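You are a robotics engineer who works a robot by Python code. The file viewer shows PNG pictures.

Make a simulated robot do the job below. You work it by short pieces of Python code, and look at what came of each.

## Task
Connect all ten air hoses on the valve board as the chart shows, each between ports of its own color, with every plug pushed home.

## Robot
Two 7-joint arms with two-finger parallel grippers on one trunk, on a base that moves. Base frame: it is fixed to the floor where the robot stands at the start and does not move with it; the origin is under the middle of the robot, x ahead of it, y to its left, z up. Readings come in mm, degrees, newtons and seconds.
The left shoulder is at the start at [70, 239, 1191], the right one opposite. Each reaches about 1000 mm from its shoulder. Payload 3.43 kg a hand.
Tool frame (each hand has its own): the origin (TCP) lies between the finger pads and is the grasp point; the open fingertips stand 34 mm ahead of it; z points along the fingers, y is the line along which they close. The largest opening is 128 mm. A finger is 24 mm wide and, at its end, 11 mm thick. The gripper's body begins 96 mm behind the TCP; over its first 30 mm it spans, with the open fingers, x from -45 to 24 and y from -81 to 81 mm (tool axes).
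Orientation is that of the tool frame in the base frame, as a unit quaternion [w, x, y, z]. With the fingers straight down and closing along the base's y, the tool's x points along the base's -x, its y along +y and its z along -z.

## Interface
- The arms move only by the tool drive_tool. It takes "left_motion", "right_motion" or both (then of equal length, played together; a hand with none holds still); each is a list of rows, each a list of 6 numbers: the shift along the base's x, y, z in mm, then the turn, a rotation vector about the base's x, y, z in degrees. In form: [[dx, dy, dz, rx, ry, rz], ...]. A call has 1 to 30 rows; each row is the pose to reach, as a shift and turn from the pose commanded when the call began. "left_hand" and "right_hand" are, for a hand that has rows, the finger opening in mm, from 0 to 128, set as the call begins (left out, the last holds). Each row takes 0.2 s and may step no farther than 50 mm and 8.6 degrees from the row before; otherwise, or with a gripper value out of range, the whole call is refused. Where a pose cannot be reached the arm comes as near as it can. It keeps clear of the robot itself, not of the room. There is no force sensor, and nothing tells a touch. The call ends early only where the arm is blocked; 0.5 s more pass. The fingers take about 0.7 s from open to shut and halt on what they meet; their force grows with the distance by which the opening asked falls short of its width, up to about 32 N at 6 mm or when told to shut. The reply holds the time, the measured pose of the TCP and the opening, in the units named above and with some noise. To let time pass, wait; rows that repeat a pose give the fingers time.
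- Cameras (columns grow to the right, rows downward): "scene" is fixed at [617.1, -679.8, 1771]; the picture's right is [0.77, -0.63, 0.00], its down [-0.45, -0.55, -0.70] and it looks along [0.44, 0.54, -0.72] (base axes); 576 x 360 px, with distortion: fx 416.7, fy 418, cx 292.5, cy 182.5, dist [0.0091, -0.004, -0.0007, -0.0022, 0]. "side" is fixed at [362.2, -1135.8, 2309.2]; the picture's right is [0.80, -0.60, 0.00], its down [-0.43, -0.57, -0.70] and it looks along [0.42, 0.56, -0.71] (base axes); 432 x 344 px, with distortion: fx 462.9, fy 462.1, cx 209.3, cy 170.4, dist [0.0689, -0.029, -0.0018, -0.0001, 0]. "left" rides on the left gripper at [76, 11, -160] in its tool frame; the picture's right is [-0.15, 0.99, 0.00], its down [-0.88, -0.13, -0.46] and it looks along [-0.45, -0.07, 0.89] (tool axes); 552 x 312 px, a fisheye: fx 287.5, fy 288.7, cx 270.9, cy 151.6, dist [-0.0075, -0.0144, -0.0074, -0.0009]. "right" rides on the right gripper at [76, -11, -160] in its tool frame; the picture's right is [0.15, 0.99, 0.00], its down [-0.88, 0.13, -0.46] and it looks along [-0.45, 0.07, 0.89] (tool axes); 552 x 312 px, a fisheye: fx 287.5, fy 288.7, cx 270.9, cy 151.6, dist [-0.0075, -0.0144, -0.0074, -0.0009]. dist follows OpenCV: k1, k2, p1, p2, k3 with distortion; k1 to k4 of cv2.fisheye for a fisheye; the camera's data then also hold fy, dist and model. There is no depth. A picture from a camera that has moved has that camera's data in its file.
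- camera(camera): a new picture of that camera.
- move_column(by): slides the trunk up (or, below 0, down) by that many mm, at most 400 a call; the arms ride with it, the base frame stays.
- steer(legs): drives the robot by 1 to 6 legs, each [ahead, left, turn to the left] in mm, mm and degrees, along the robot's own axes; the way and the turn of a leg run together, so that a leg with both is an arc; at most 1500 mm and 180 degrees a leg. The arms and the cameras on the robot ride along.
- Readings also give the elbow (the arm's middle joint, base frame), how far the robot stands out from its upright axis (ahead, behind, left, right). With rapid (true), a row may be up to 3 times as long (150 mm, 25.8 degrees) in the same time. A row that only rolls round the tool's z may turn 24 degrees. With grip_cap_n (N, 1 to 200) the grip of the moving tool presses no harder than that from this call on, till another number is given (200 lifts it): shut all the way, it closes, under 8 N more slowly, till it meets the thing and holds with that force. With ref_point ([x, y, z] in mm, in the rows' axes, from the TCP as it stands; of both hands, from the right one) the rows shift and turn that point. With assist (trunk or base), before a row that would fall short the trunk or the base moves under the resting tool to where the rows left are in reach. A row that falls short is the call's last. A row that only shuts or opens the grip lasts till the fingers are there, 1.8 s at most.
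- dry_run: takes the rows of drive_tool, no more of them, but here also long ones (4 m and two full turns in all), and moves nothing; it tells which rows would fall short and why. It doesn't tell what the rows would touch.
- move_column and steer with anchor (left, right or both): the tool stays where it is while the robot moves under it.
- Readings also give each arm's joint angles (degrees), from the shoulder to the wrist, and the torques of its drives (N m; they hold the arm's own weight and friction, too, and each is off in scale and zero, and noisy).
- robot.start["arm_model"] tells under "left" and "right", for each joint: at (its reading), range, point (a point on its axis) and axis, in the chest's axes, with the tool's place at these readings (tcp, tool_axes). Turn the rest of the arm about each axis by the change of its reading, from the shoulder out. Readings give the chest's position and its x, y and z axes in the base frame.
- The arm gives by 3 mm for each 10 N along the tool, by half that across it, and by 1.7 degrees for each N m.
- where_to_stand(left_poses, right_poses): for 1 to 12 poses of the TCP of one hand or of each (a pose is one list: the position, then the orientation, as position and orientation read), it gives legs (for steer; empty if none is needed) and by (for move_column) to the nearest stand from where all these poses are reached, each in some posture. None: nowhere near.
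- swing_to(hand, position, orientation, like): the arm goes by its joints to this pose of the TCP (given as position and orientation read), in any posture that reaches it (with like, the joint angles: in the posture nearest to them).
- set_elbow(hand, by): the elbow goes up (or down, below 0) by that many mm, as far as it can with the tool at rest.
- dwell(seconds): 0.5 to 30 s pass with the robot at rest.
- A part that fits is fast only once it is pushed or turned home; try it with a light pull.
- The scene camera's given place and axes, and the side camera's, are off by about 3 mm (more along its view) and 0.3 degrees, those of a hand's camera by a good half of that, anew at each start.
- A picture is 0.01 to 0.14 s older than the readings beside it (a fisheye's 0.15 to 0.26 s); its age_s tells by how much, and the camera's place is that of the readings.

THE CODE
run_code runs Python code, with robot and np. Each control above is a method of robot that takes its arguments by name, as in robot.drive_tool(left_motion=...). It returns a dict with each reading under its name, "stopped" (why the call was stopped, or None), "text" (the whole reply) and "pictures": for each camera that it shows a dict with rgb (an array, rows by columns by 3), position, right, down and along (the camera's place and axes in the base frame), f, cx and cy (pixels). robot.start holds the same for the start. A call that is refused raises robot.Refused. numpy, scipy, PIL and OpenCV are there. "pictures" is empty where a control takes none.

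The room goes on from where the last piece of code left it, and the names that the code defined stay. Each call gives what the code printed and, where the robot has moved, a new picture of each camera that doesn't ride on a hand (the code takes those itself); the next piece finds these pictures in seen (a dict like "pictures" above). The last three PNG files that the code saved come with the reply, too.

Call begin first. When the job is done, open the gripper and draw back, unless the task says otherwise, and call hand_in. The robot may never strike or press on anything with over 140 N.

Request:
begin()

```text
The code runs in /workdir/runs/start0.
t: 0.0
left_position: [622.1, 368.2, 1101.7]
left_orientation: [-0.001, -0.001, 1.0, 0.0]
left_finger_gap: 128.0
left_joint angles: [132.0, -16.8, 133.2, 92.2, 47.3, 66.8, 129.6]
left_joint torques: [26.1, 3.72, -4.99, -6.12, -0.38, -0.09, -0.36]
left_elbow: [395.2, 137.7, 1456.2]
right_position: [629.9, -96.9, 1121.9]
right_orientation: [0.0, -0.001, 1.0, -0.001]
right_finger_gap: 128.1
right_joint angles: [96.5, 22.9, -73.2, 88.6, -84.4, 109.3, -112.4]
right_joint torques: [28.15, 1.69, 7.55, 0.54, -0.01, -0.42, 0.54]
right_elbow: [471.7, -380.2, 1248.9]
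trunk travel left (down, up): [-671.0, 269.0]
robot x, y, heading: [1.8, 0.4, -0.2]
stands out: [682.0, 299.0, 449.0, 457.0]
chest position: [5.5, -1.1, 1190.5]
chest axes: [[1.0, 0.0, -0.0047], [0.0, 1.0, 0.0002], [0.0047, -0.0002, 1.0]]
at 0 s; pictures: scene, side
```

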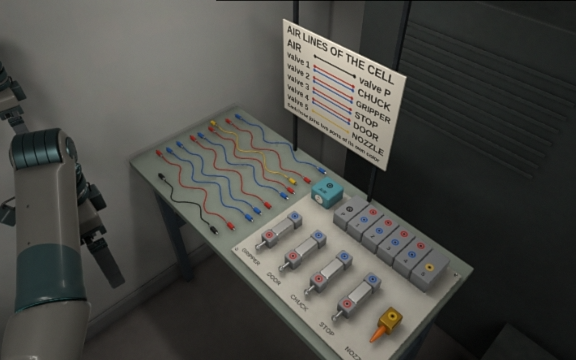

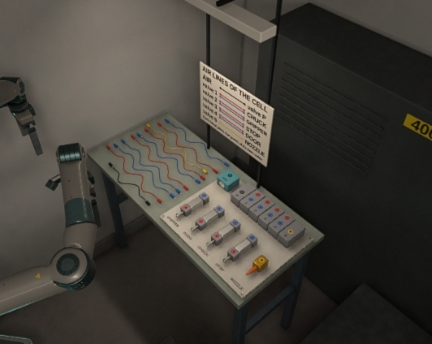

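```python
import cv2, json
from PIL import Image
def save(img, name, scale=1, crop=None):
    if crop is not None:
        x0,y0,x1,y1=crop
        img=img[y0:y1,x0:x1]
    if scale!=1:
        img=cv2.resize(img,None,fx=scale,fy=scale,interpolation=cv2.INTER_CUBIC)
    Image.fromarray(img).save(name)
print(robot.start.keys())
print(robot.start['arm_model'])
sc=robot.start['pictures']['scene']
print({k:v for k,v in sc.items() if k!='rgb'})
save(sc['rgb'],'a.png',3,(110,0,500,360))
l=robot.camera(camera='left'); r=robot.camera(camera='right')
print(l['text'])
print({k:v for k,v in l['pictures']['left'].items() if k!='rgb'})
save(l['pictures']['left']['rgb'],'b.png',2)
save(r['pictures']['right']['rgb'],'c.png',2)
```

```text
dict_keys(['stopped', 'text', 't', 'left_position', 'left_orientation', 'left_finger_gap', 'left_joint angles', 'left_joint torques', 'left_elbow', 'right_position', 'right_orientation', 'right_finger_gap', 'right_joint angles', 'right_joint torques', 'right_elbow', 'trunk travel left (down, up)', 'robot x, y, heading', 'stands out', 'chest position', 'chest axes', 'pictures', 'arm_model'])
{'left': {'at': [132.03, -16.81, 133.19, 92.24, 47.29, 66.84, 129.6], 'range': [[-66.0, 170.0], [-23.0, 147.0], [-147.0, 147.0], [2.0, 144.0], [-164.0, 164.0], [-115.0, 115.0], [-172.0, 172.0]], 'point': [[64.4, 163.5, 0.6], [64.4, 239.7, 0.6], [155.4, 202.5, 83.4], [387.9, 138.6, 264.7], [475.1, 206.4, 243.3], [609.8, 368.6, 154.2], [610.3, 368.5, 99.2]], 'axis': [[0.0, -1.0, 0.0002], [-0.673, 0.0001, 0.7397], [-0.7081, 0.2891, -0.6443], [-0.3442, 0.6553, 0.6723], [-0.5884, -0.7086, 0.3894], [-0.7711, 0.6367, -0.0065], [-0.0077, 0.0009, 1.0]], 'slides': [False, False, False, False, False, False, False], 'tcp': [611.6, 368.4, -81.8], 'tool_axes': [[-1.0, -0.001, -0.0077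], [-0.001, 1.0, -0.0009], [0.0077, -0.0009, -1.0]]}, 'right': {'at': [96.5, 22.88, -73.19, 88.59, -84.36, 109.29, -112.43], 'range': [[-66.0, 170.0], [-23.0, 147.0], [-147.0, 147.0], [2.0, 144.0], [-164.0, 164.0], [-115.0, 115.0], [-172.0, 172.0]], 'point': [[64.4, -163.1, 0.7], [64.4, -239.2, 0.7], [182.0, -289.2, 14.7], [467.3, -377.0, 58.0], [535.5, -296.4, 97.2], [617.4, -96.8, 173.5], [617.9, -96.8, 118.5]], 'axis': [[0.0, -1.0, 0.0002], [0.1178, -0.0002, -0.993], [0.9149, -0.3888, 0.1086], [-0.2244, -0.2662, 0.9374], [0.358, 0.8722, 0.3334], [-0.924, 0.3823, -0.0078], [0.0085, 0.0001, -1.0]], 'slides': [False, False, False, False, False, False, False], 'tcp': [619.4, -96.8, -62.5], 'tool_axes': [[-1.0, 0.0007, -0.0085], [0.0007, 1.0, 0.0001], [0.0085, 0.0001, -1.0]]}}
{'position': array([ 617.1, -679.8, 1771. ]), 'right': array([ 0.7746, -0.6325,  0.    ]), 'down': array([-0.4527, -0.5544, -0.6984]), 'along': array([ 0.4417,  0.5409, -0.7158]), 'f': 416.7, 'cx': 292.5, 'cy': 182.5, 'fy': 418.0, 'dist': array([ 0.0091, -0.004 , -0.0007, -0.0022,  0.    ]), 'model': 'radial', 'age_s': 0.052}
taken
{'position': array([ 546.8,  379. , 1262.3]), 'right': array([1.453e-01, 9.894e-01, 4.000e-04]), 'down': array([ 0.8808, -0.1295,  0.4553]), 'along': array([ 0.4506, -0.0658, -0.8903]), 'f': 287.5, 'cx': 270.9, 'cy': 151.6, 'fy': 288.7, 'dist': array([-0.0075, -0.0144, -0.0074, -0.0009]), 'model': 'fisheye', 'age_s': 0.239}
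at 0 s; pictures: a.png, b.png, c.png
```

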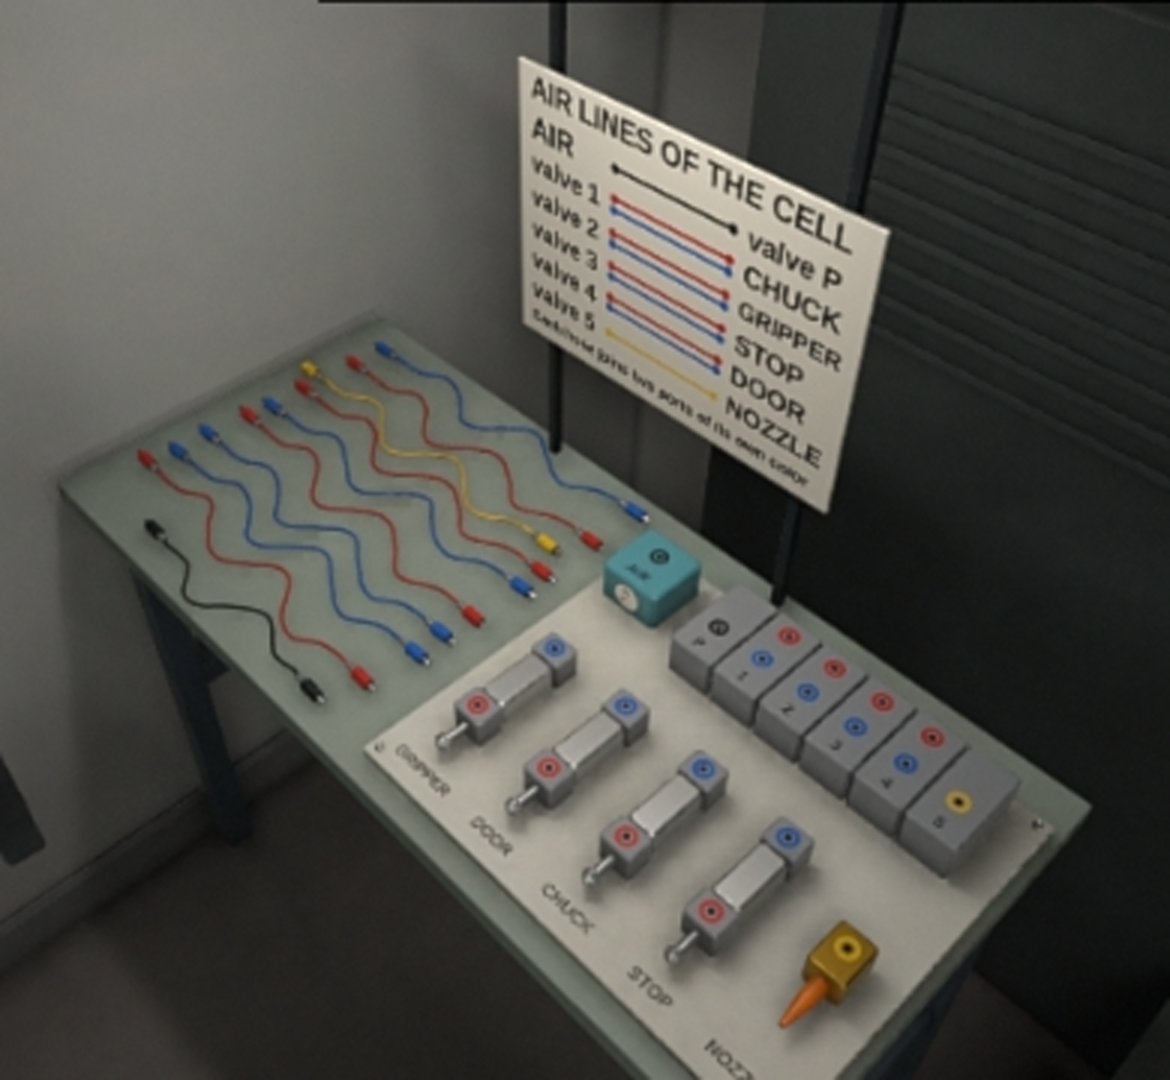

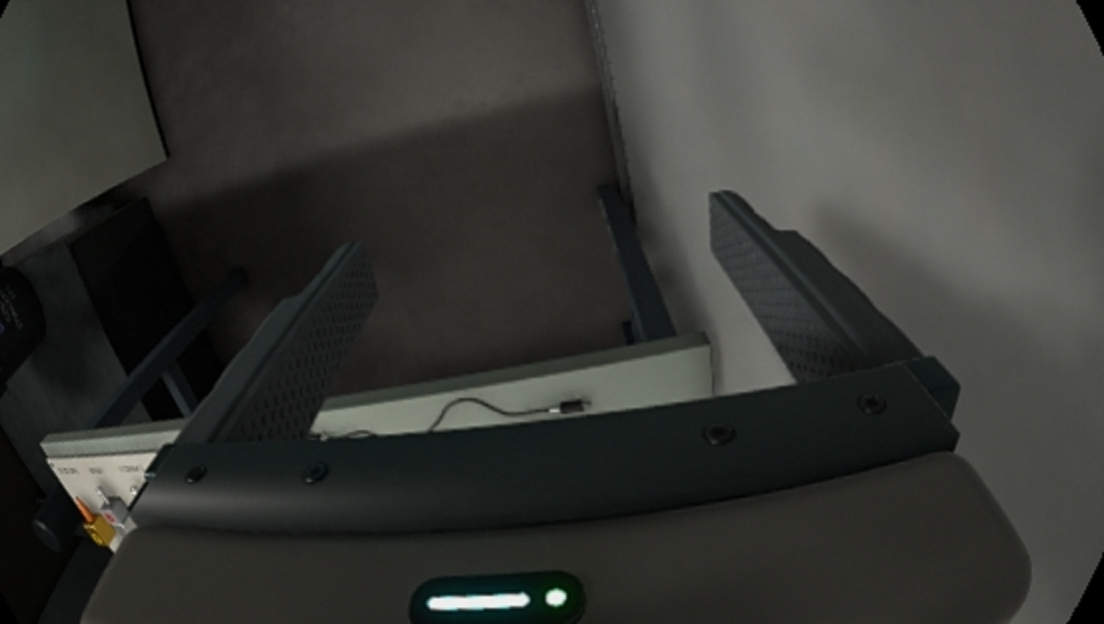

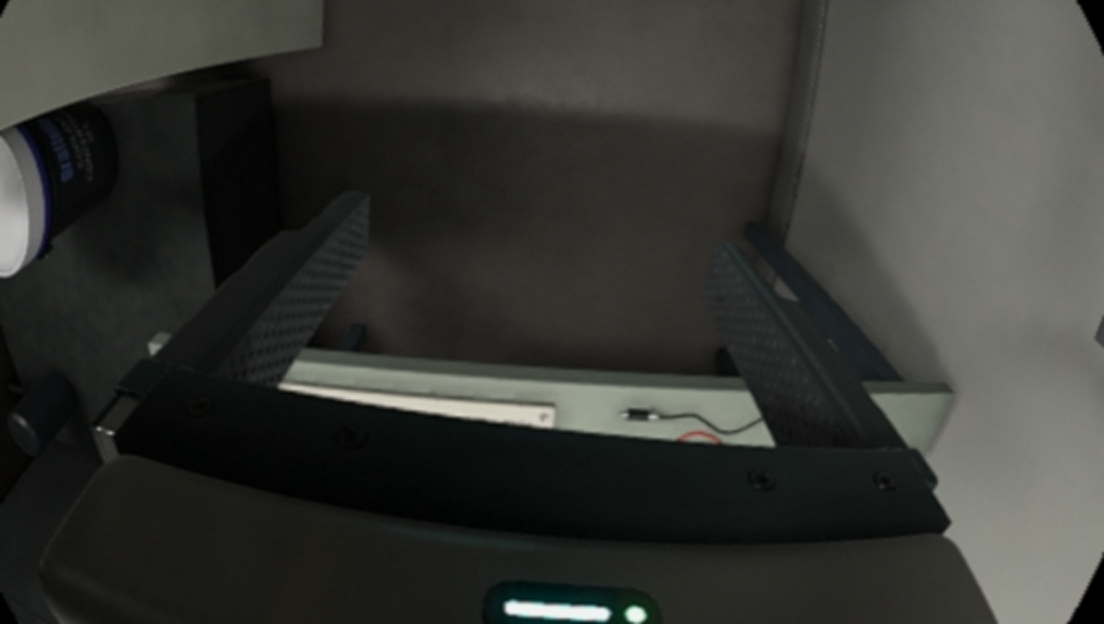

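```python
from scipy.spatial.transform import Rotation as Rot
def camR(c): return np.array([c['right'],c['down'],c['along']],float)
def Kof(c): return np.array([[c['f'],0,c['cx']],[0,c.get('fy',c['f']),c['cy']],[0,0,1.]])
def ray(c,uv):
    p=np.array(uv,float).reshape(-1,1,2)
    if c['model']=='fisheye': n=cv2.fisheye.undistortPoints(p,Kof(c),np.array(c['dist'],float))
    else: n=cv2.undistortPoints(p,Kof(c),np.array(c['dist'],float))
    n=n.reshape(-1,2); d=np.c_[n,np.ones(len(n))]@camR(c)
    d/=np.linalg.norm(d,axis=1)[:,None]
    return d[0] if np.ndim(uv)==1 else d
def proj(c,P):
    P=np.array(P,float); Q=(P.reshape(-1,3)-c['position'])@camR(c).T
    if c['model']=='fisheye': uv,_=cv2.fisheye.projectPoints(Q.reshape(-1,1,3),np.zeros(3),np.zeros(3),Kof(c),np.array(c['dist'],float))
    else: uv,_=cv2.projectPoints(Q.reshape(-1,1,3),np.zeros(3),np.zeros(3),Kof(c),np.array(c['dist'],float))
    uv=uv.reshape(-1,2)
    return uv[0] if P.ndim==1 else uv
def onz(c,uv,z):
    d=ray(c,uv); o=np.array(c['position'],float)
    if d.ndim==1: return o+d*(z-o[2])/d[2]
    return o+d*((z-o[2])/d[:,2])[:,None]
def tri(obs):
    A=np.zeros((3,3));b=np.zeros(3)
    for c,uv in obs:
        d=ray(c,uv);M=np.eye(3)-np.outer(d,d);A+=M;b+=M@c['position']
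    P=np.linalg.solve(A,b)
    return P,[np.linalg.norm(proj(c,P)-uv) for c,uv in obs]
np.set_printoptions(precision=1,suppress=True,linewidth=160)
sd=robot.start['pictures']['side']
save(sd['rgb'],'a.png',4,(70,90,340,320))
save(sc['rgb'],'b.png',5,(120,90,350,260))
save(sc['rgb'],'c.png',5,(225,165,480,360))
```

```text
at 0 s; pictures: a.png, b.png, c.png
```

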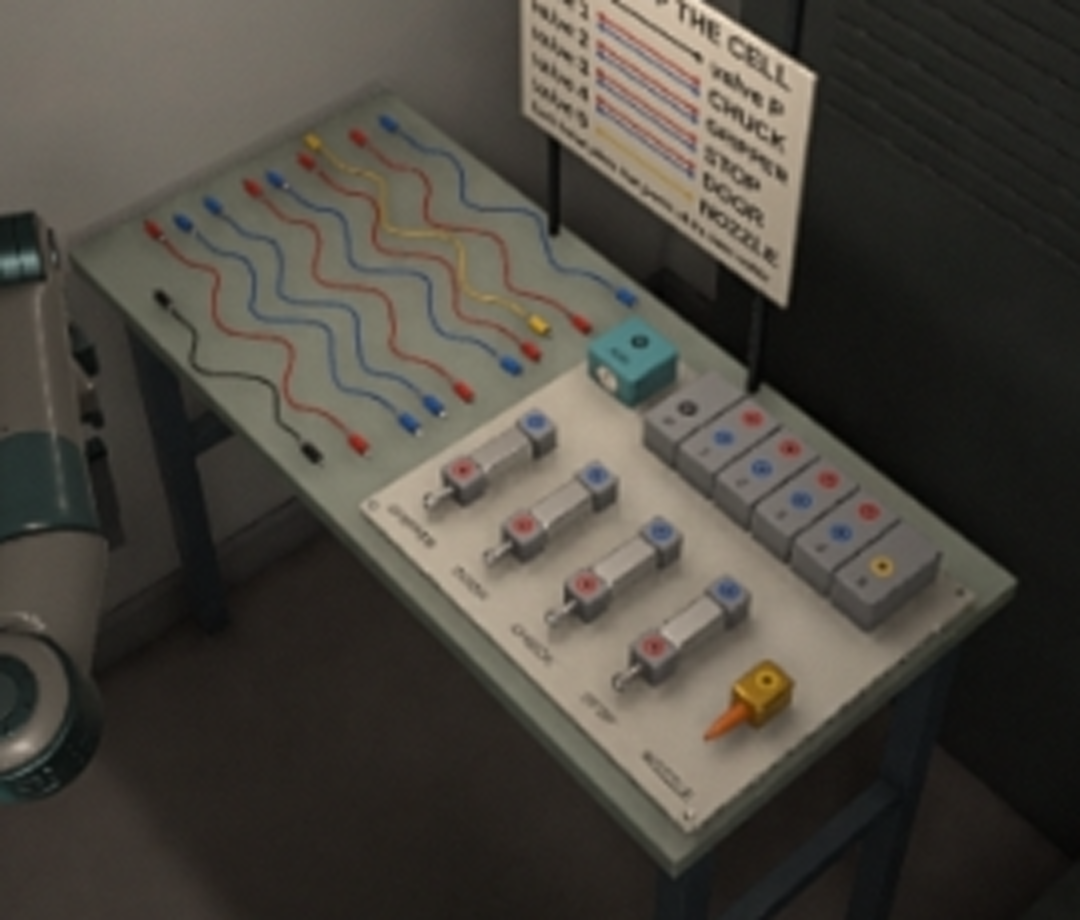

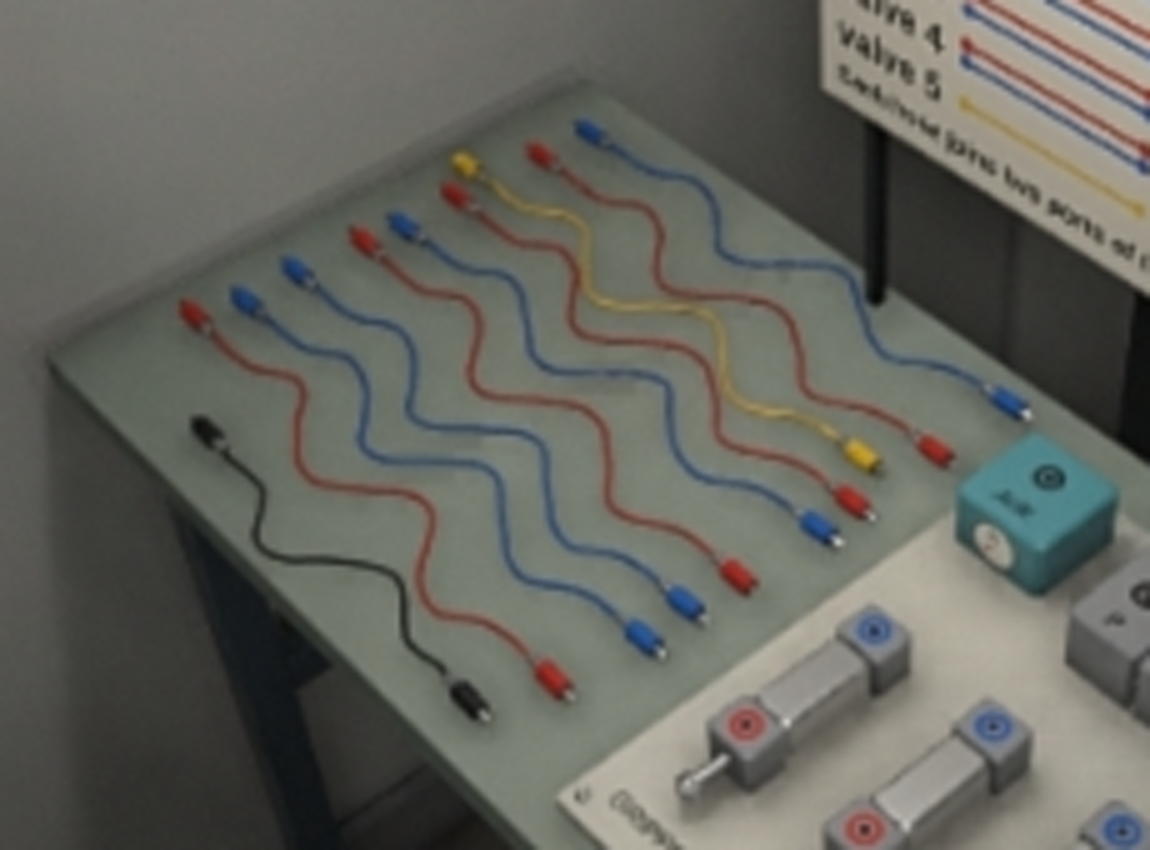

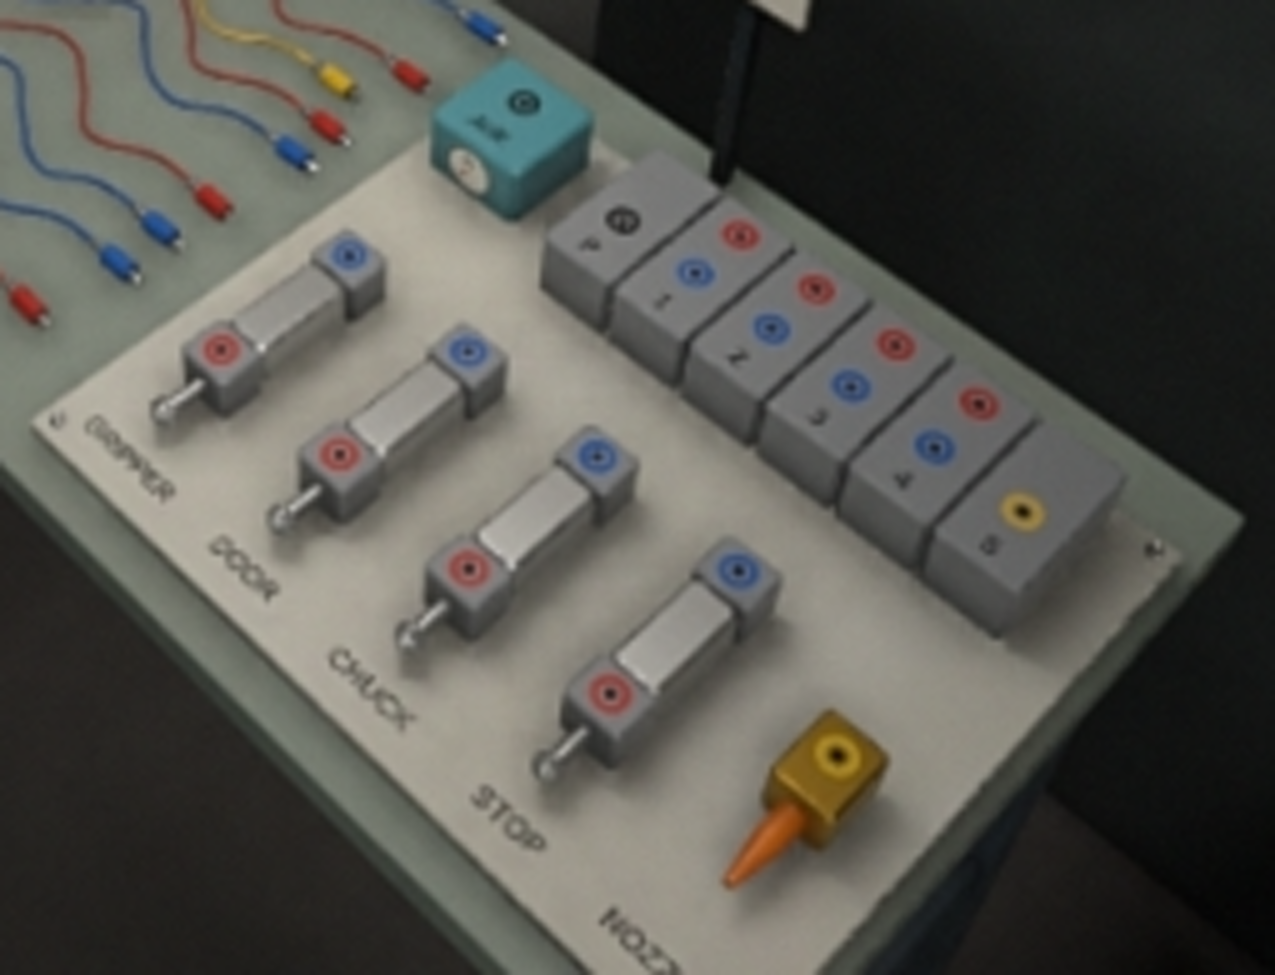

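```python
cl=l['pictures']['left'];cr=r['pictures']['right']
def px(x,y,s,x0=0,y0=0): return np.array([(x+.5)/s-.5+x0,(y+.5)/s-.5+y0])
print(tri([(sc,px(467,698,5,120,90)),(cr,px(641,414,2)),(sd,px(312,453,4,70,90))]))
print(tri([(sc,px(206,431,5,120,90)),(cl,px(572,406,2)),(sd,px(162,298,4,70,90))]))
print('corner',tri([(sc,px(48,358,5,120,90)),(cl,px(708,345,2)),(cr,px(951,392,2)),(sd,px(72,255,4,70,90))]))
print('screw',tri([(sc,px(57,420,5,225,165)),(cr,px(543,416,2)),(sd,px(373,503,4,70,90))]))
```

```text
(array([922.6,  54.5, 791.4]), [np.float64(2.4283498909085837), np.float64(1.6997467265582484), np.float64(1.966210589804667)])
(array([907.8, 357.4, 792.8]), [np.float64(2.1702666299210174), np.float64(1.2996301819157456), np.float64(1.9765470801805851)])
corner (array([862.5, 501.4, 778.1]), [np.float64(3.518178103627803), np.float64(0.5943352306941143), np.float64(2.082364082454937), np.float64(2.1691776573761907)])
screw (array([932.7, -51.7, 801.5]), [np.float64(2.1501518158473814), np.float64(2.217748331089465), np.float64(1.9940947965532632)])
at 0 s; pictures: none, as the robot has not moved
```

```python
zt=785
for n,p in dict(c_nearleft=px(48,358,5,120,90),c_farleft=px(582,85,5,120,90),c_farright=px(1243,519,5,225,165),post1=px(877,302,5,120,90),post2=px(720,185,5,225,165)).items():
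    print(n,onz(sc,p,zt))
print('nearright',onz(sd,px(677,865,4,70,90),zt))
plugsR=[(467,698),(553,679),(645,637),(686,603),(738,576),(819,527),(852,501),(862,455),(934,450),(1009,402)]
plugsL=[(206,431),(195,315),(247,302),(297,270),(365,241),(403,226),(456,196),(465,165),(543,156),(590,132)]
for a,b in zip(plugsR,plugsL): print(onz(sc,px(*a,5,120,90),zt+8),onz(sc,px(*b,5,120,90),zt+8))
ports_px=dict(AIR=(524,102),P=(623,220),r1=(741,236),b1=(695,273),r2=(816,289),b2=(771,328),r3=(895,345),b3=(851,386),r4=(979,404),b4=(935,447),y5=(1023,512),
 GRr=(221,350),GRb=(348,256),DOr=(339,455),DOb=(468,351),CHr=(469,569),CHb=(597,456),STr=(610,694),STb=(738,571),NOZ=(837,755))
for k,p in ports_px.items(): print(k,onz(sc,px(*p,5,225,165),zt+45))
# top view
def topview(c,z,xr=(800,1450),yr=(-700,600),s=1.0):
    X,Y=np.meshgrid(np.arange(xr[1],xr[0],-1/s),np.arange(yr[1],yr[0],-1/s),indexing='ij')
    P=np.c_[X.ravel(),Y.ravel(),np.full(X.size,z)]
    uv=proj(c,P).reshape(*X.shape,2).astype(np.float32)
    return cv2.remap(c['rgb'],uv[...,0],uv[...,1],cv2.INTER_CUBIC)
save(topview(sc,zt+3),'a.png')
```

```text
c_nearleft [852.3 502.6 785. ]
c_farleft [1318.3  536.8  785. ]
c_farright [1402.9 -505.2  785. ]
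post1 [1334.9  185.   785. ]
post2 [1358.9 -152.5  785. ]
nearright [ 937.9 -550.5  785. ]
[917.3  58.8 793. ] [901.4 359.8 793. ]
[964.4  38.7 793. ] [948.7 470.  793. ]
[1025.3   30.5  793. ] [983.5 459.5 793. ]
[1060.4   36.7  793. ] [1027.7  468.3  793. ]
[1098.3   34.1  793. ] [1081.9  466.   793. ]
[1163.1   34.6  793. ] [1112.2  463.5  793. ]
[1193.6   38.9  793. ] [1160.9  469.2  793. ]
[1224.8   67.   793. ] [1186.   497.2  793. ]
[1264.6   40.5  793. ] [1238.1  469.2  793. ]
[1333.4   43.   793. ] [1282.9  471.7  793. ]
AIR [1280.5  -50.4  830. ]
P [1260.1 -159.2  830. ]
r1 [1305.3 -212.3  830. ]
b1 [1263.9 -214.7  830. ]
r2 [1309.5 -267.2  830. ]
b2 [1268.4 -270.   830. ]
r3 [1313.6 -322.6  830. ]
b3 [1272.7 -325.7  830. ]
r4 [1318.1 -378.4  830. ]
b4 [1277.1 -381.4  830. ]
y5 [1280.8 -437.3  830. ]
GRr [1017.1  -84.7  830. ]
GRb [1115.8  -77.1  830. ]
DOr [1024.1 -181.1  830. ]
DOb [1124.2 -173.2  830. ]
CHr [1031.8 -277.8  830. ]
CHb [1131.3 -269.7  830. ]
STr [1038.9 -374.1  830. ]
STb [1138.4 -366.5  830. ]
NOZ [1101.2 -466.2  830. ]
at 0 s; pictures: a.png
```

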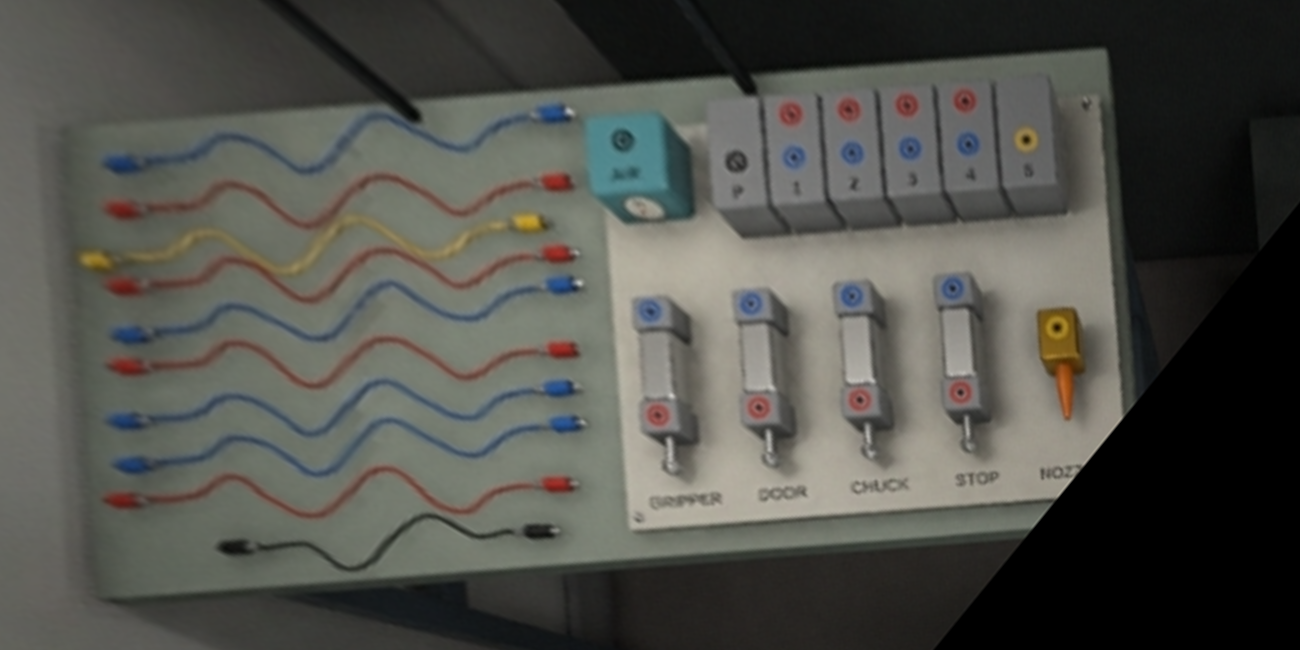

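```python
for p in [(592,10),(605,100),(628,220)]: print('L baseboard',onz(cl,px(*p,2),0))
for p in [(808,10),(795,120),(778,230)]: print('R baseboard',onz(cr,px(*p,2),0))
print('corner of light surface',tri([(cl,px(166,158,2)),(cr,px(322,44,2))]))
print('corner of dark box',tri([(cl,px(146,198,2)),(cr,px(270,80,2))]))
print('corner of dark box top',tri([(cl,px(66,240,2)),(cr,px(194,95,2))]))
print('leg foot',tri([(cl,px(608,188,2)),(cr,px(755,226,2))]))
print('leg foot R',onz(cl,px(240,274,2),0),onz(cr,px(358,328,2),0))
# chart corners
for n,a,b in [('TL',px(519,57,3,110,0),(200.5,62)),('TR',px(890,231,3,110,0),px(817,75,4,70,90)),('BR',px(829,513,3,110,0),px(787,305,4,70,90)),('BL',px(524,324,3,110,0),px(523,113,4,70,90))]:
    d=ray(sc,a);o=sc['position']
    nrm=np.array([np.cos(np.radians(4.3)),np.sin(np.radians(4.3)),0]); p0=np.array([1325,185,0])
    t=((p0-o)@nrm)/(d@nrm); print(n,o+t*d)
for n,b in [('lampL',(190,2)),('lampR',(262,42)),('lampRb',(276,33))]:
    print(n,sd['position'],ray(sd,np.array(b,float))*1000)
save(sd['rgb'],'a.png',3)
save(np.clip(sc['rgb']*1.8,0,255).astype(np.uint8),'b.png',2)
```

```text
L baseboard [513.8 490.6   0. ]
L baseboard [715.  492.7   0. ]
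L baseboard [999.1 514.7   0. ]
R baseboard [365.8 478.3   0. ]
R baseboard [634.2 504.    0. ]
R baseboard [911.8 536.4   0. ]
corner of light surface (array([ 622.3, -591.8,   34.8]), [np.float64(0.08971283738060445), np.float64(0.1513585325962603)])
corner of dark box (array([ 713. , -739.3,   -7.6]), [np.float64(0.12417053460421797), np.float64(0.1022339046366326)])
corner of dark box top (array([ 696.7, -731.3,  345.3]), [np.float64(0.4157677449712996), np.float64(0.48044140432035826)])
leg foot (array([918.3, 477.2, -12.7]), [np.float64(0.3092084289011147), np.float64(0.3344363982993448)])
leg foot R [ 981.5 -496.2    0. ] [1344.5 -489.8    0. ]
TL [1321.9  226.4 1251.7]
TR [1353.4 -192.5 1254.2]
BR [1353.5 -194.1  955.4]
BL [1321.9  226.1  950.5]
lampL [  362.2 -1135.8  2309.2] [ 512.4  740.6 -434.7]
lampR [  362.2 -1135.8  2309.2] [ 605.2  619.4 -500.1]
lampRb [  362.2 -1135.8  2309.2] [ 630.6  607.3 -483.3]
at 0 s; pictures: a.png, b.png
```

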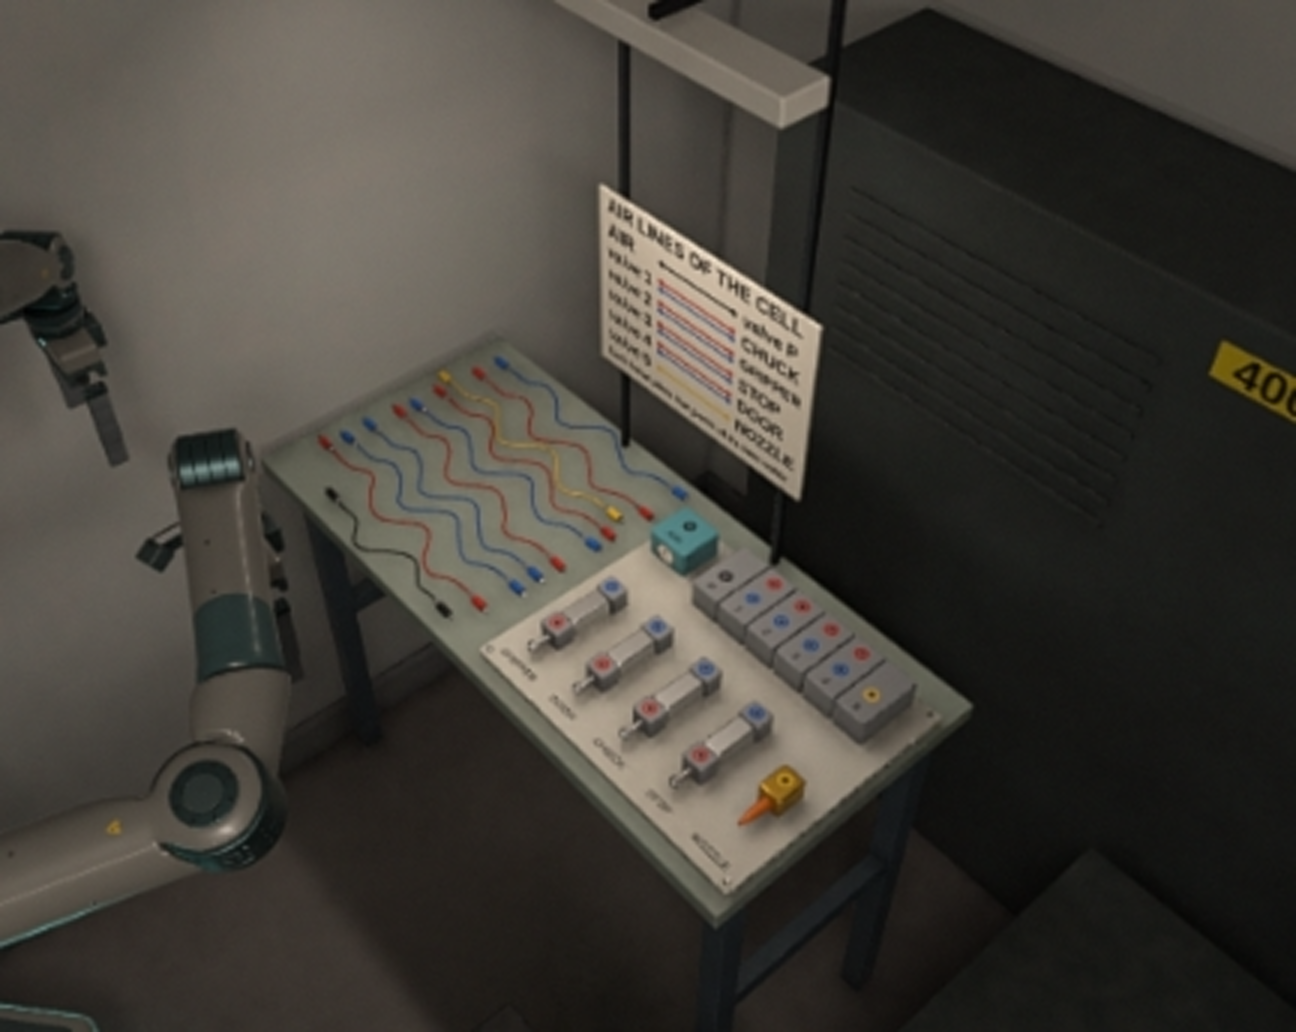

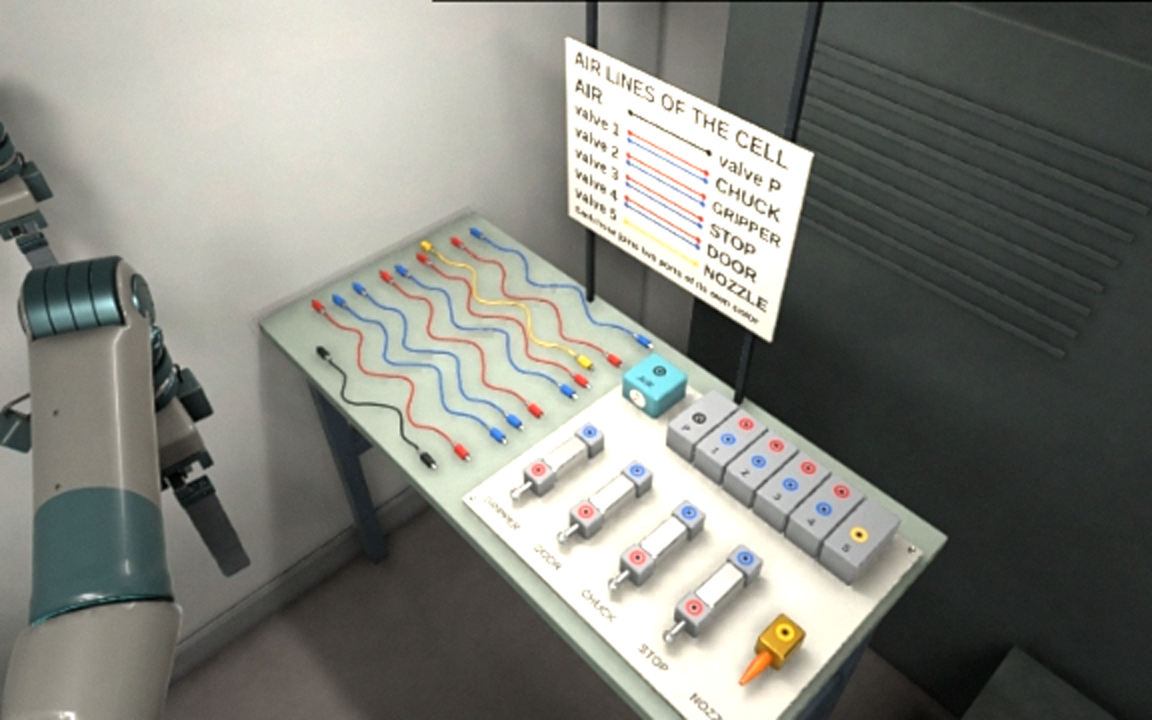

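```python
import time, os
print(os.cpu_count())
AM=robot.start['arm_model']
def q2R(q): return Rot.from_quat([q[1],q[2],q[3],q[0]]).as_matrix()
def R2q(R):
    x,y,z,w=Rot.from_matrix(R).as_quat(); return [float(w),float(x),float(y),float(z)]
S=dict(robot.start)
def rodr(a,t):
    K=np.array([[0,-a[2],a[1]],[a[2],0,-a[0]],[-a[1],a[0],0]])
    return np.eye(3)+np.sin(t)*K+(1-np.cos(t))*K@K
_M={h:dict(at=np.array(AM[h]['at']),P=np.array(AM[h]['point']),A=np.array(AM[h]['axis'])/np.linalg.norm(AM[h]['axis'],axis=1)[:,None],tcp=np.array(AM[h]['tcp']),R=np.array(AM[h]['tool_axes']).T,rng=np.array(AM[h]['range'])) for h in('left','right')}
def fk(h,q,chest=None):
    m=_M[h]
    if chest is None: chest=(np.array(S['chest position']),np.array(S['chest axes']).T)
    p,R=chest[0].copy(),chest[1].copy(); pts=[];ax=[]
    for i in range(7):
        pts.append(R@m['P'][i]+p); ax.append(R@m['A'][i])
        Ri=rodr(m['A'][i],np.radians(q[i]-m['at'][i]))
        p=p+R@(m['P'][i]-Ri@m['P'][i]); R=R@Ri
    return R@m['tcp']+p,R@m['R'],np.array(pts),np.array(ax)
for h in('left','right'):
    p,R,pts,ax=fk(h,S[h+'_joint angles']); print(h,p,S[h+'_position'],R2q(R)); print(pts)
    print([np.linalg.norm(pts[i+1]-pts[i]).round(1) for i in range(6)])
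p=l['pictures']['left']
print(robot.where_to_stand(left_poses=[[1100,300,900,0,0,1,0]],right_poses=[[1300,-400,900,0,0,1,0]])['text'])
```

```text
2
left [ 617.1  367.4 1105.7] [622.1, 368.2, 1101.7] [0.0017258732699849157, -0.0003090636666983194, 0.9999984541040469, -0.00013278035396524203]
[[  69.9  162.4 1190.8]
 [  69.9  238.6 1190.8]
 [ 161.3  201.4 1273.2]
 [ 394.8  137.5 1453.2]
 [ 481.9  205.3 1431.4]
 [ 616.3  367.4 1341.7]
 [ 616.5  367.4 1286.7]]
[np.float64(76.2), np.float64(128.5), np.float64(301.7), np.float64(112.5), np.float64(228.9), np.float64(55.0)]
right [ 624.7  -98.2 1125. ] [629.9, -96.9, 1121.9] [0.0021603799837117774, 0.0008285087662156907, 0.9999973139030797, -0.0001360815044772745]
[[  69.9 -164.2 1190.9]
 [  69.9 -240.3 1190.8]
 [ 187.6 -290.3 1204.3]
 [ 473.  -378.3 1246.2]
 [ 541.4 -297.7 1285.1]
 [ 623.7  -98.1 1361. ]
 [ 624.   -98.1 1306. ]]
[np.float64(76.1), np.float64(128.6), np.float64(301.6), np.float64(112.6), np.float64(228.8), np.float64(55.0)]
legs: [[675.0, 0.0, 0.0]]
by: 0.0
at 0 s; pictures: scene, side
```

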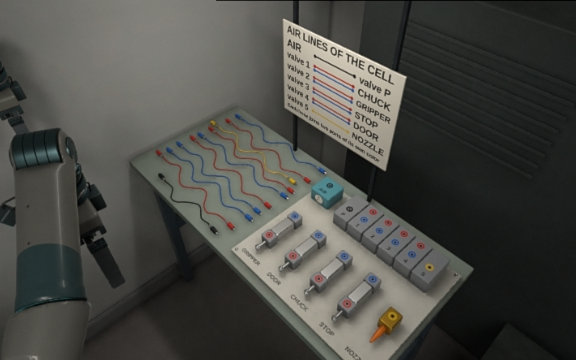

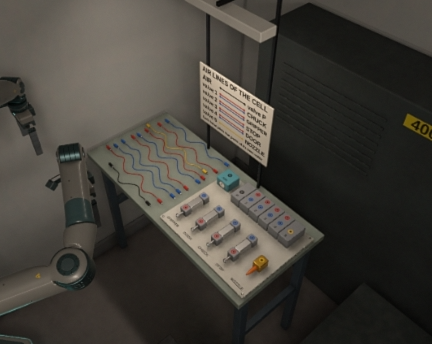

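```python
def upd(r):
    for k,v in r.items():
        if k not in('pictures','text'): S[k]=v
    if r.get('stopped'): print('STOPPED:',r['stopped'])
    return r
def pose(h): return np.array(S[h+'_position'],float), q2R(S[h+'_orientation'])
def mkrows(h,wps,step=40,astep=7.5):
    p0,R0=pose(h); rows=[]; pa,Ra=p0,R0
    for p,R in wps:
        p=np.array(p,float); R=Ra if R is None else R
        rv=Rot.from_matrix(R@Ra.T).as_rotvec()
        n=max(1,int(np.ceil(np.linalg.norm(p-pa)/step)),int(np.ceil(np.degrees(np.linalg.norm(rv))/astep)))
        for i in range(1,n+1):
            Ri=Rot.from_rotvec(rv*i/n).as_matrix()@Ra
            rows.append([*map(float,pa+(p-pa)*i/n-p0),*map(float,np.degrees(Rot.from_matrix(Ri@R0.T).as_rotvec()))])
        pa,Ra=p,R
    return rows
def st():
    for h in('left','right'):
        p,R=pose(h); print(h,p,'z',np.round(R[:,2],2).tolist(),'x',np.round(R[:,0],2).tolist(),'gap',S[h+'_finger_gap'],'q',S[h+'_joint angles'],'elb',S[h+'_elbow'])
    print('base',S['robot x, y, heading'],'chest',S['chest position'],'out',S['stands out'],'t',S['t'])
r=upd(robot.drive_tool(left_motion=[[0,-40,0,0,0,0],[0,-80,0,0,0,0],[0,-120,0,0,0,0]]))
print(r['text'])
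r=upd(robot.steer(legs=[[400,-70,4.3]]))
st()
def cam(h):
    r=robot.camera(camera=h); return r['pictures'][h]
cl=cam('left');cr=cam('right')
save(cl['rgb'],'a.png',2);save(cr['rgb'],'b.png',2)
```

```text
t: 2.2
left_position: [620.2, 317.1, 1104.1]
left_orientation: [-0.001, -0.001, 1.0, 0.0]
left_finger_gap: 128.0
left_joint angles: [138.3, -16.4, 145.5, 94.5, 39.1, 61.0, 139.9]
left_joint torques: [25.74, 3.8, -4.64, -7.22, -0.42, 0.06, -0.36]
left_elbow: [367.2, 134.6, 1484.2]
left hand out of reach, approached as far as the arm can: row 2 (row 2: the arm would meet the robot's body; short by 30.0 mm and 0.0 degrees)
right_position: [629.8, -97.4, 1121.9]
right_orientation: [-0.001, -0.001, 1.0, -0.001]
right_finger_gap: 128.1
right_joint angles: [96.5, 22.9, -73.2, 88.6, -84.3, 109.3, -112.5]
right_joint torques: [28.13, 1.94, 7.53, 0.74, -0.03, -0.5, 0.5]
right_elbow: [471.7, -380.2, 1248.9]
left joints allow a turn about the tool's z of: [310.0, 0.0]
trunk travel left (down, up): [-671.0, 269.0]
robot x, y, heading: [1.8, 0.4, -0.2]
stands out: [682.0, 299.0, 399.0, 458.0]
chest position: [5.3, -1.3, 1190.6]
chest axes: [[1.0, 0.0, -0.0045], [0.0, 1.0, 0.0003], [0.0045, -0.0003, 1.0]]
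left [ 996.1  307.8 1103.2] z [-0.0, -0.0, -1.0] x [-1.0, -0.08, 0.0] gap 128.0 q [138.2, -16.4, 145.5, 94.5, 39.1, 61.0, 139.9] elb [755.3, 107.2, 1479.6]
right [1036.2 -105.4 1120.8] z [-0.0, -0.0, -1.0] x [-1.0, -0.07, 0.0] gap 128.1 q [96.5, 22.9, -73.2, 88.5, -84.3, 109.3, -112.5] elb [897.9, -395.7, 1247.6]
base [400.2, -51.9, 4.3] chest [406.1, -55.7, 1190.2] out [683.0, 299.0, 399.0, 458.0] t 5.7
at 6 s; pictures: scene, side, a.png, b.png
```

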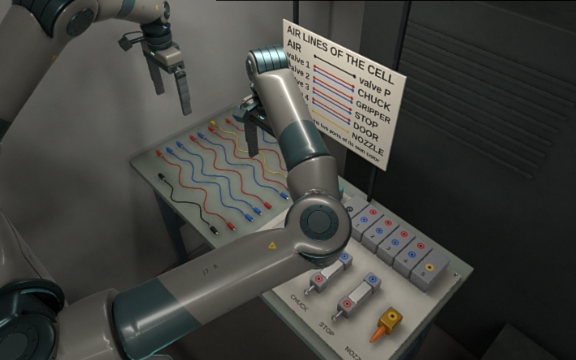

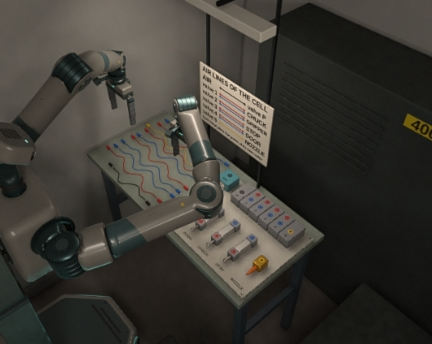

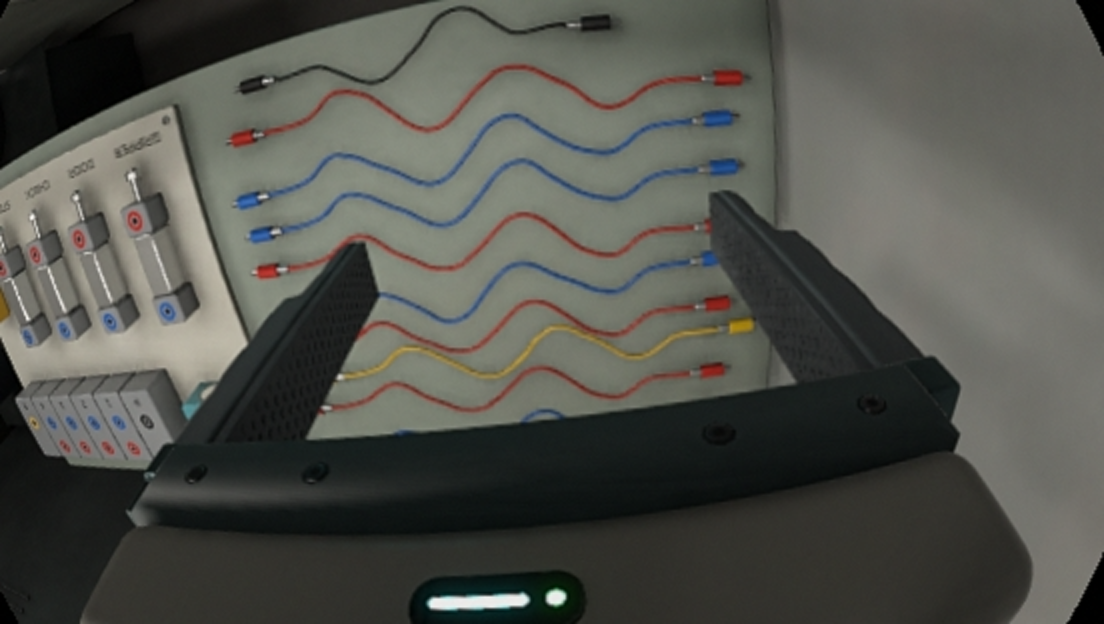

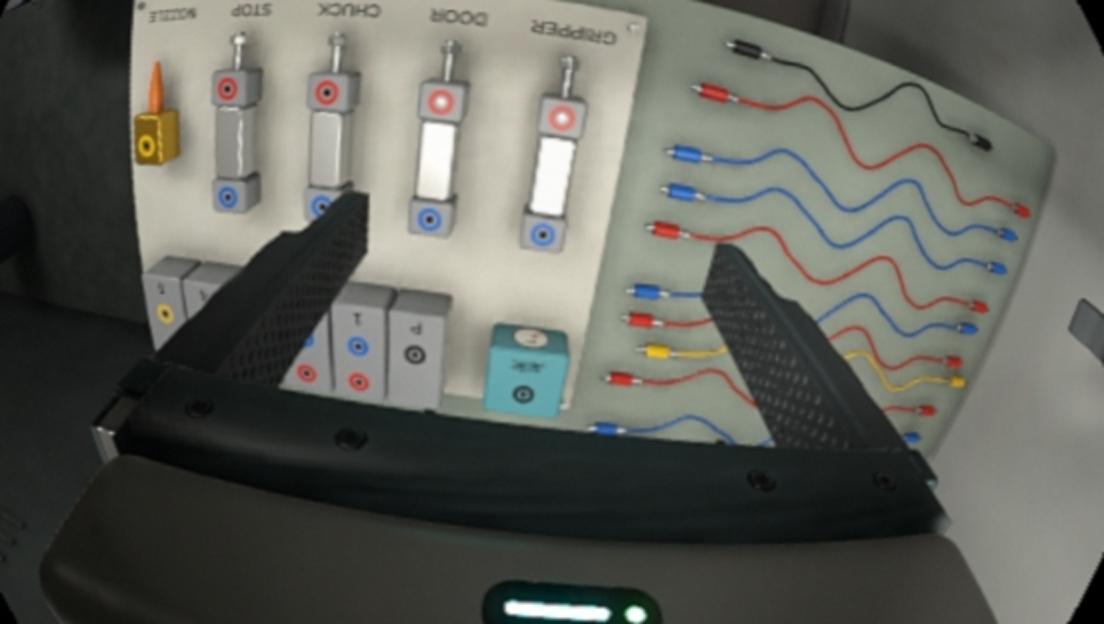

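```python
np.set_printoptions(precision=2,suppress=True,linewidth=160)
for i in range(4):
    rr=robot.camera(camera='right'); c=rr['pictures']['right']; print(c['position'],c['along']*1000,c['right']*1000,list(rr.keys()))
for i in range(3):
    rr=upd(robot.dwell(seconds=0.5)); print(rr['right_position'],rr['right_orientation'],rr['right_joint angles'],rr['right_joint torques'])
for z in (200,300,400): print(z,onz(sd,(137,335),z),onz(sd,(105,297),z),onz(sd,(68,294),z))
def move(h,wps,hand=None,step=40,astep=7.5,hold=0,check=True,**kw):
    rows=mkrows(h,wps,step,astep); rows+= [rows[-1]]*hold
    if len(rows)>30: raise ValueError('too many rows %d'%len(rows))
    if check:
        d=robot.dry_run(**{h+'_motion':rows})
        global LASTDRY; LASTDRY=d
    a={h+'_motion':rows}; 
    if hand is not None: a[h+'_hand']=hand
    r=upd(robot.drive_tool(**a,**kw))
    for ln in r['text'].split('\n'):
        if 'short' in ln or 'block' in ln or 'reach' in ln: print('!!',ln)
    return r
p,R=pose('right')
d=robot.dry_run(right_motion=mkrows('right',[([1000,20,900],R)])); print(d.keys(),d['text'])
```

```text
[ 961.1 -122.9 1280.2] [ 442.4  100.5 -891.2] [-218.5  975.8    1.6] ['stopped', 'text', 'taken', 'pictures']
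[ 961.1 -122.9 1280.2] [ 442.4  100.5 -891.2] [-218.5  975.8    1.6] ['stopped', 'text', 'taken', 'pictures']
[ 961.1 -122.9 1280.2] [ 442.4  100.5 -891.2] [-218.5  975.8    1.6] ['stopped', 'text', 'taken', 'pictures']
[ 961.1 -122.9 1280.2] [ 442.4  100.5 -891.2] [-218.5  975.8    1.6] ['stopped', 'text', 'taken', 'pictures']
[1035.7, -105.5, 1121.3] [-0.001, -0.037, 0.999, 0.0] [96.5, 22.9, -73.2, 88.5, -84.3, 109.3, -112.5] [27.8, 1.53, 7.21, 0.63, 0.01, -0.48, 0.5]
[1035.7, -106.9, 1120.8] [-0.001, -0.037, 0.999, 0.0] [96.5, 22.9, -73.2, 88.6, -84.3, 109.3, -112.5] [27.66, 1.49, 7.56, 1.0, -0.04, -0.49, 0.52]
[1035.7, -106.8, 1120.8] [-0.001, -0.037, 0.999, 0.0] [96.5, 22.9, -73.2, 88.6, -84.3, 109.3, -112.5] [27.83, 1.57, 7.47, 0.87, -0.06, -0.48, 0.55]
200 [ 683.18 -149.83  200.  ] [657.25 116.82 200.  ] [519.03 244.25 200.  ]
300 [ 667.96 -196.57  300.  ] [643.26  57.43 300.  ] [511.59 178.82 300.  ]
400 [ 652.74 -243.32  400.  ] [629.27  -1.96 400.  ] [504.16 113.39 400.  ]
dict_keys(['stopped', 'text', 'every row is in reach', 'pictures']) every row is in reach
at 7 s; pictures: scene, side
```

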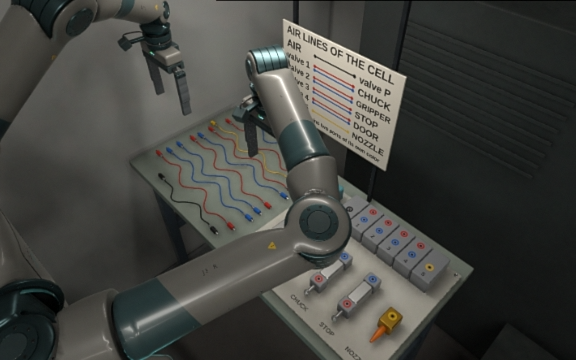

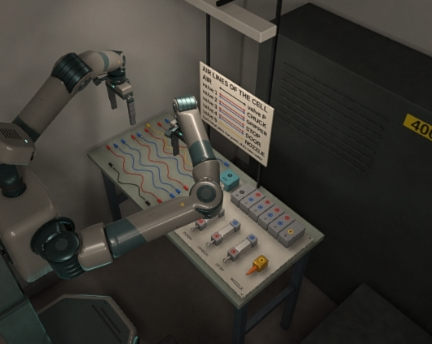

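```python
def move(h,wps,hand=None,step=40,astep=7.5,hold=0,check=True,**kw):
    rows=mkrows(h,wps,step,astep); rows+= [rows[-1]]*hold
    if len(rows)>30: raise ValueError('too many rows %d'%len(rows))
    if check:
        d=robot.dry_run(**{h+'_motion':rows})
        if 'every row is in reach' not in d['text']: raise RuntimeError(d['text'])
    a={h+'_motion':rows}; 
    if hand is not None: a[h+'_hand']=hand
    r=upd(robot.drive_tool(**a,**kw))
    for ln in r['text'].split('\n'):
        if 'short' in ln or 'block' in ln or 'reach' in ln: print('!!',ln)
    return r
def wait(s=0.5): return upd(robot.dwell(seconds=s))
SV=[('right',cr),('left',cl)]
p,R0=pose('right')
move('right',[([1000,20,1000],R0),([1000,30,880],R0)]); wait()
c=cam('right'); SV.append(('right',c)); save(c['rgb'],'a.png',2); save(c['rgb'],'b.png',6,(200,30,380,190)); st()
```

```text
left [ 993.9  308.4 1102.3] z [-0.0, -0.0, -1.0] x [-1.0, -0.08, 0.0] gap 128.0 q [138.1, -16.4, 145.6, 94.7, 39.3, 60.6, 139.7] elb [756.7, 110.0, 1486.3]
right [998.4  31.1 881.6] z [-0.0, -0.0, -1.0] x [-1.0, -0.07, 0.0] gap 128.1 q [82.8, 10.0, -91.1, 87.4, -97.1, 87.3, -102.3] elb [913.6, -298.5, 1138.7]
base [400.2, -51.9, 4.3] chest [405.5, -55.1, 1192.5] out [680.0, 299.0, 400.0, 344.0] t 11.0
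at 11 s; pictures: scene, side, a.png, b.png
```

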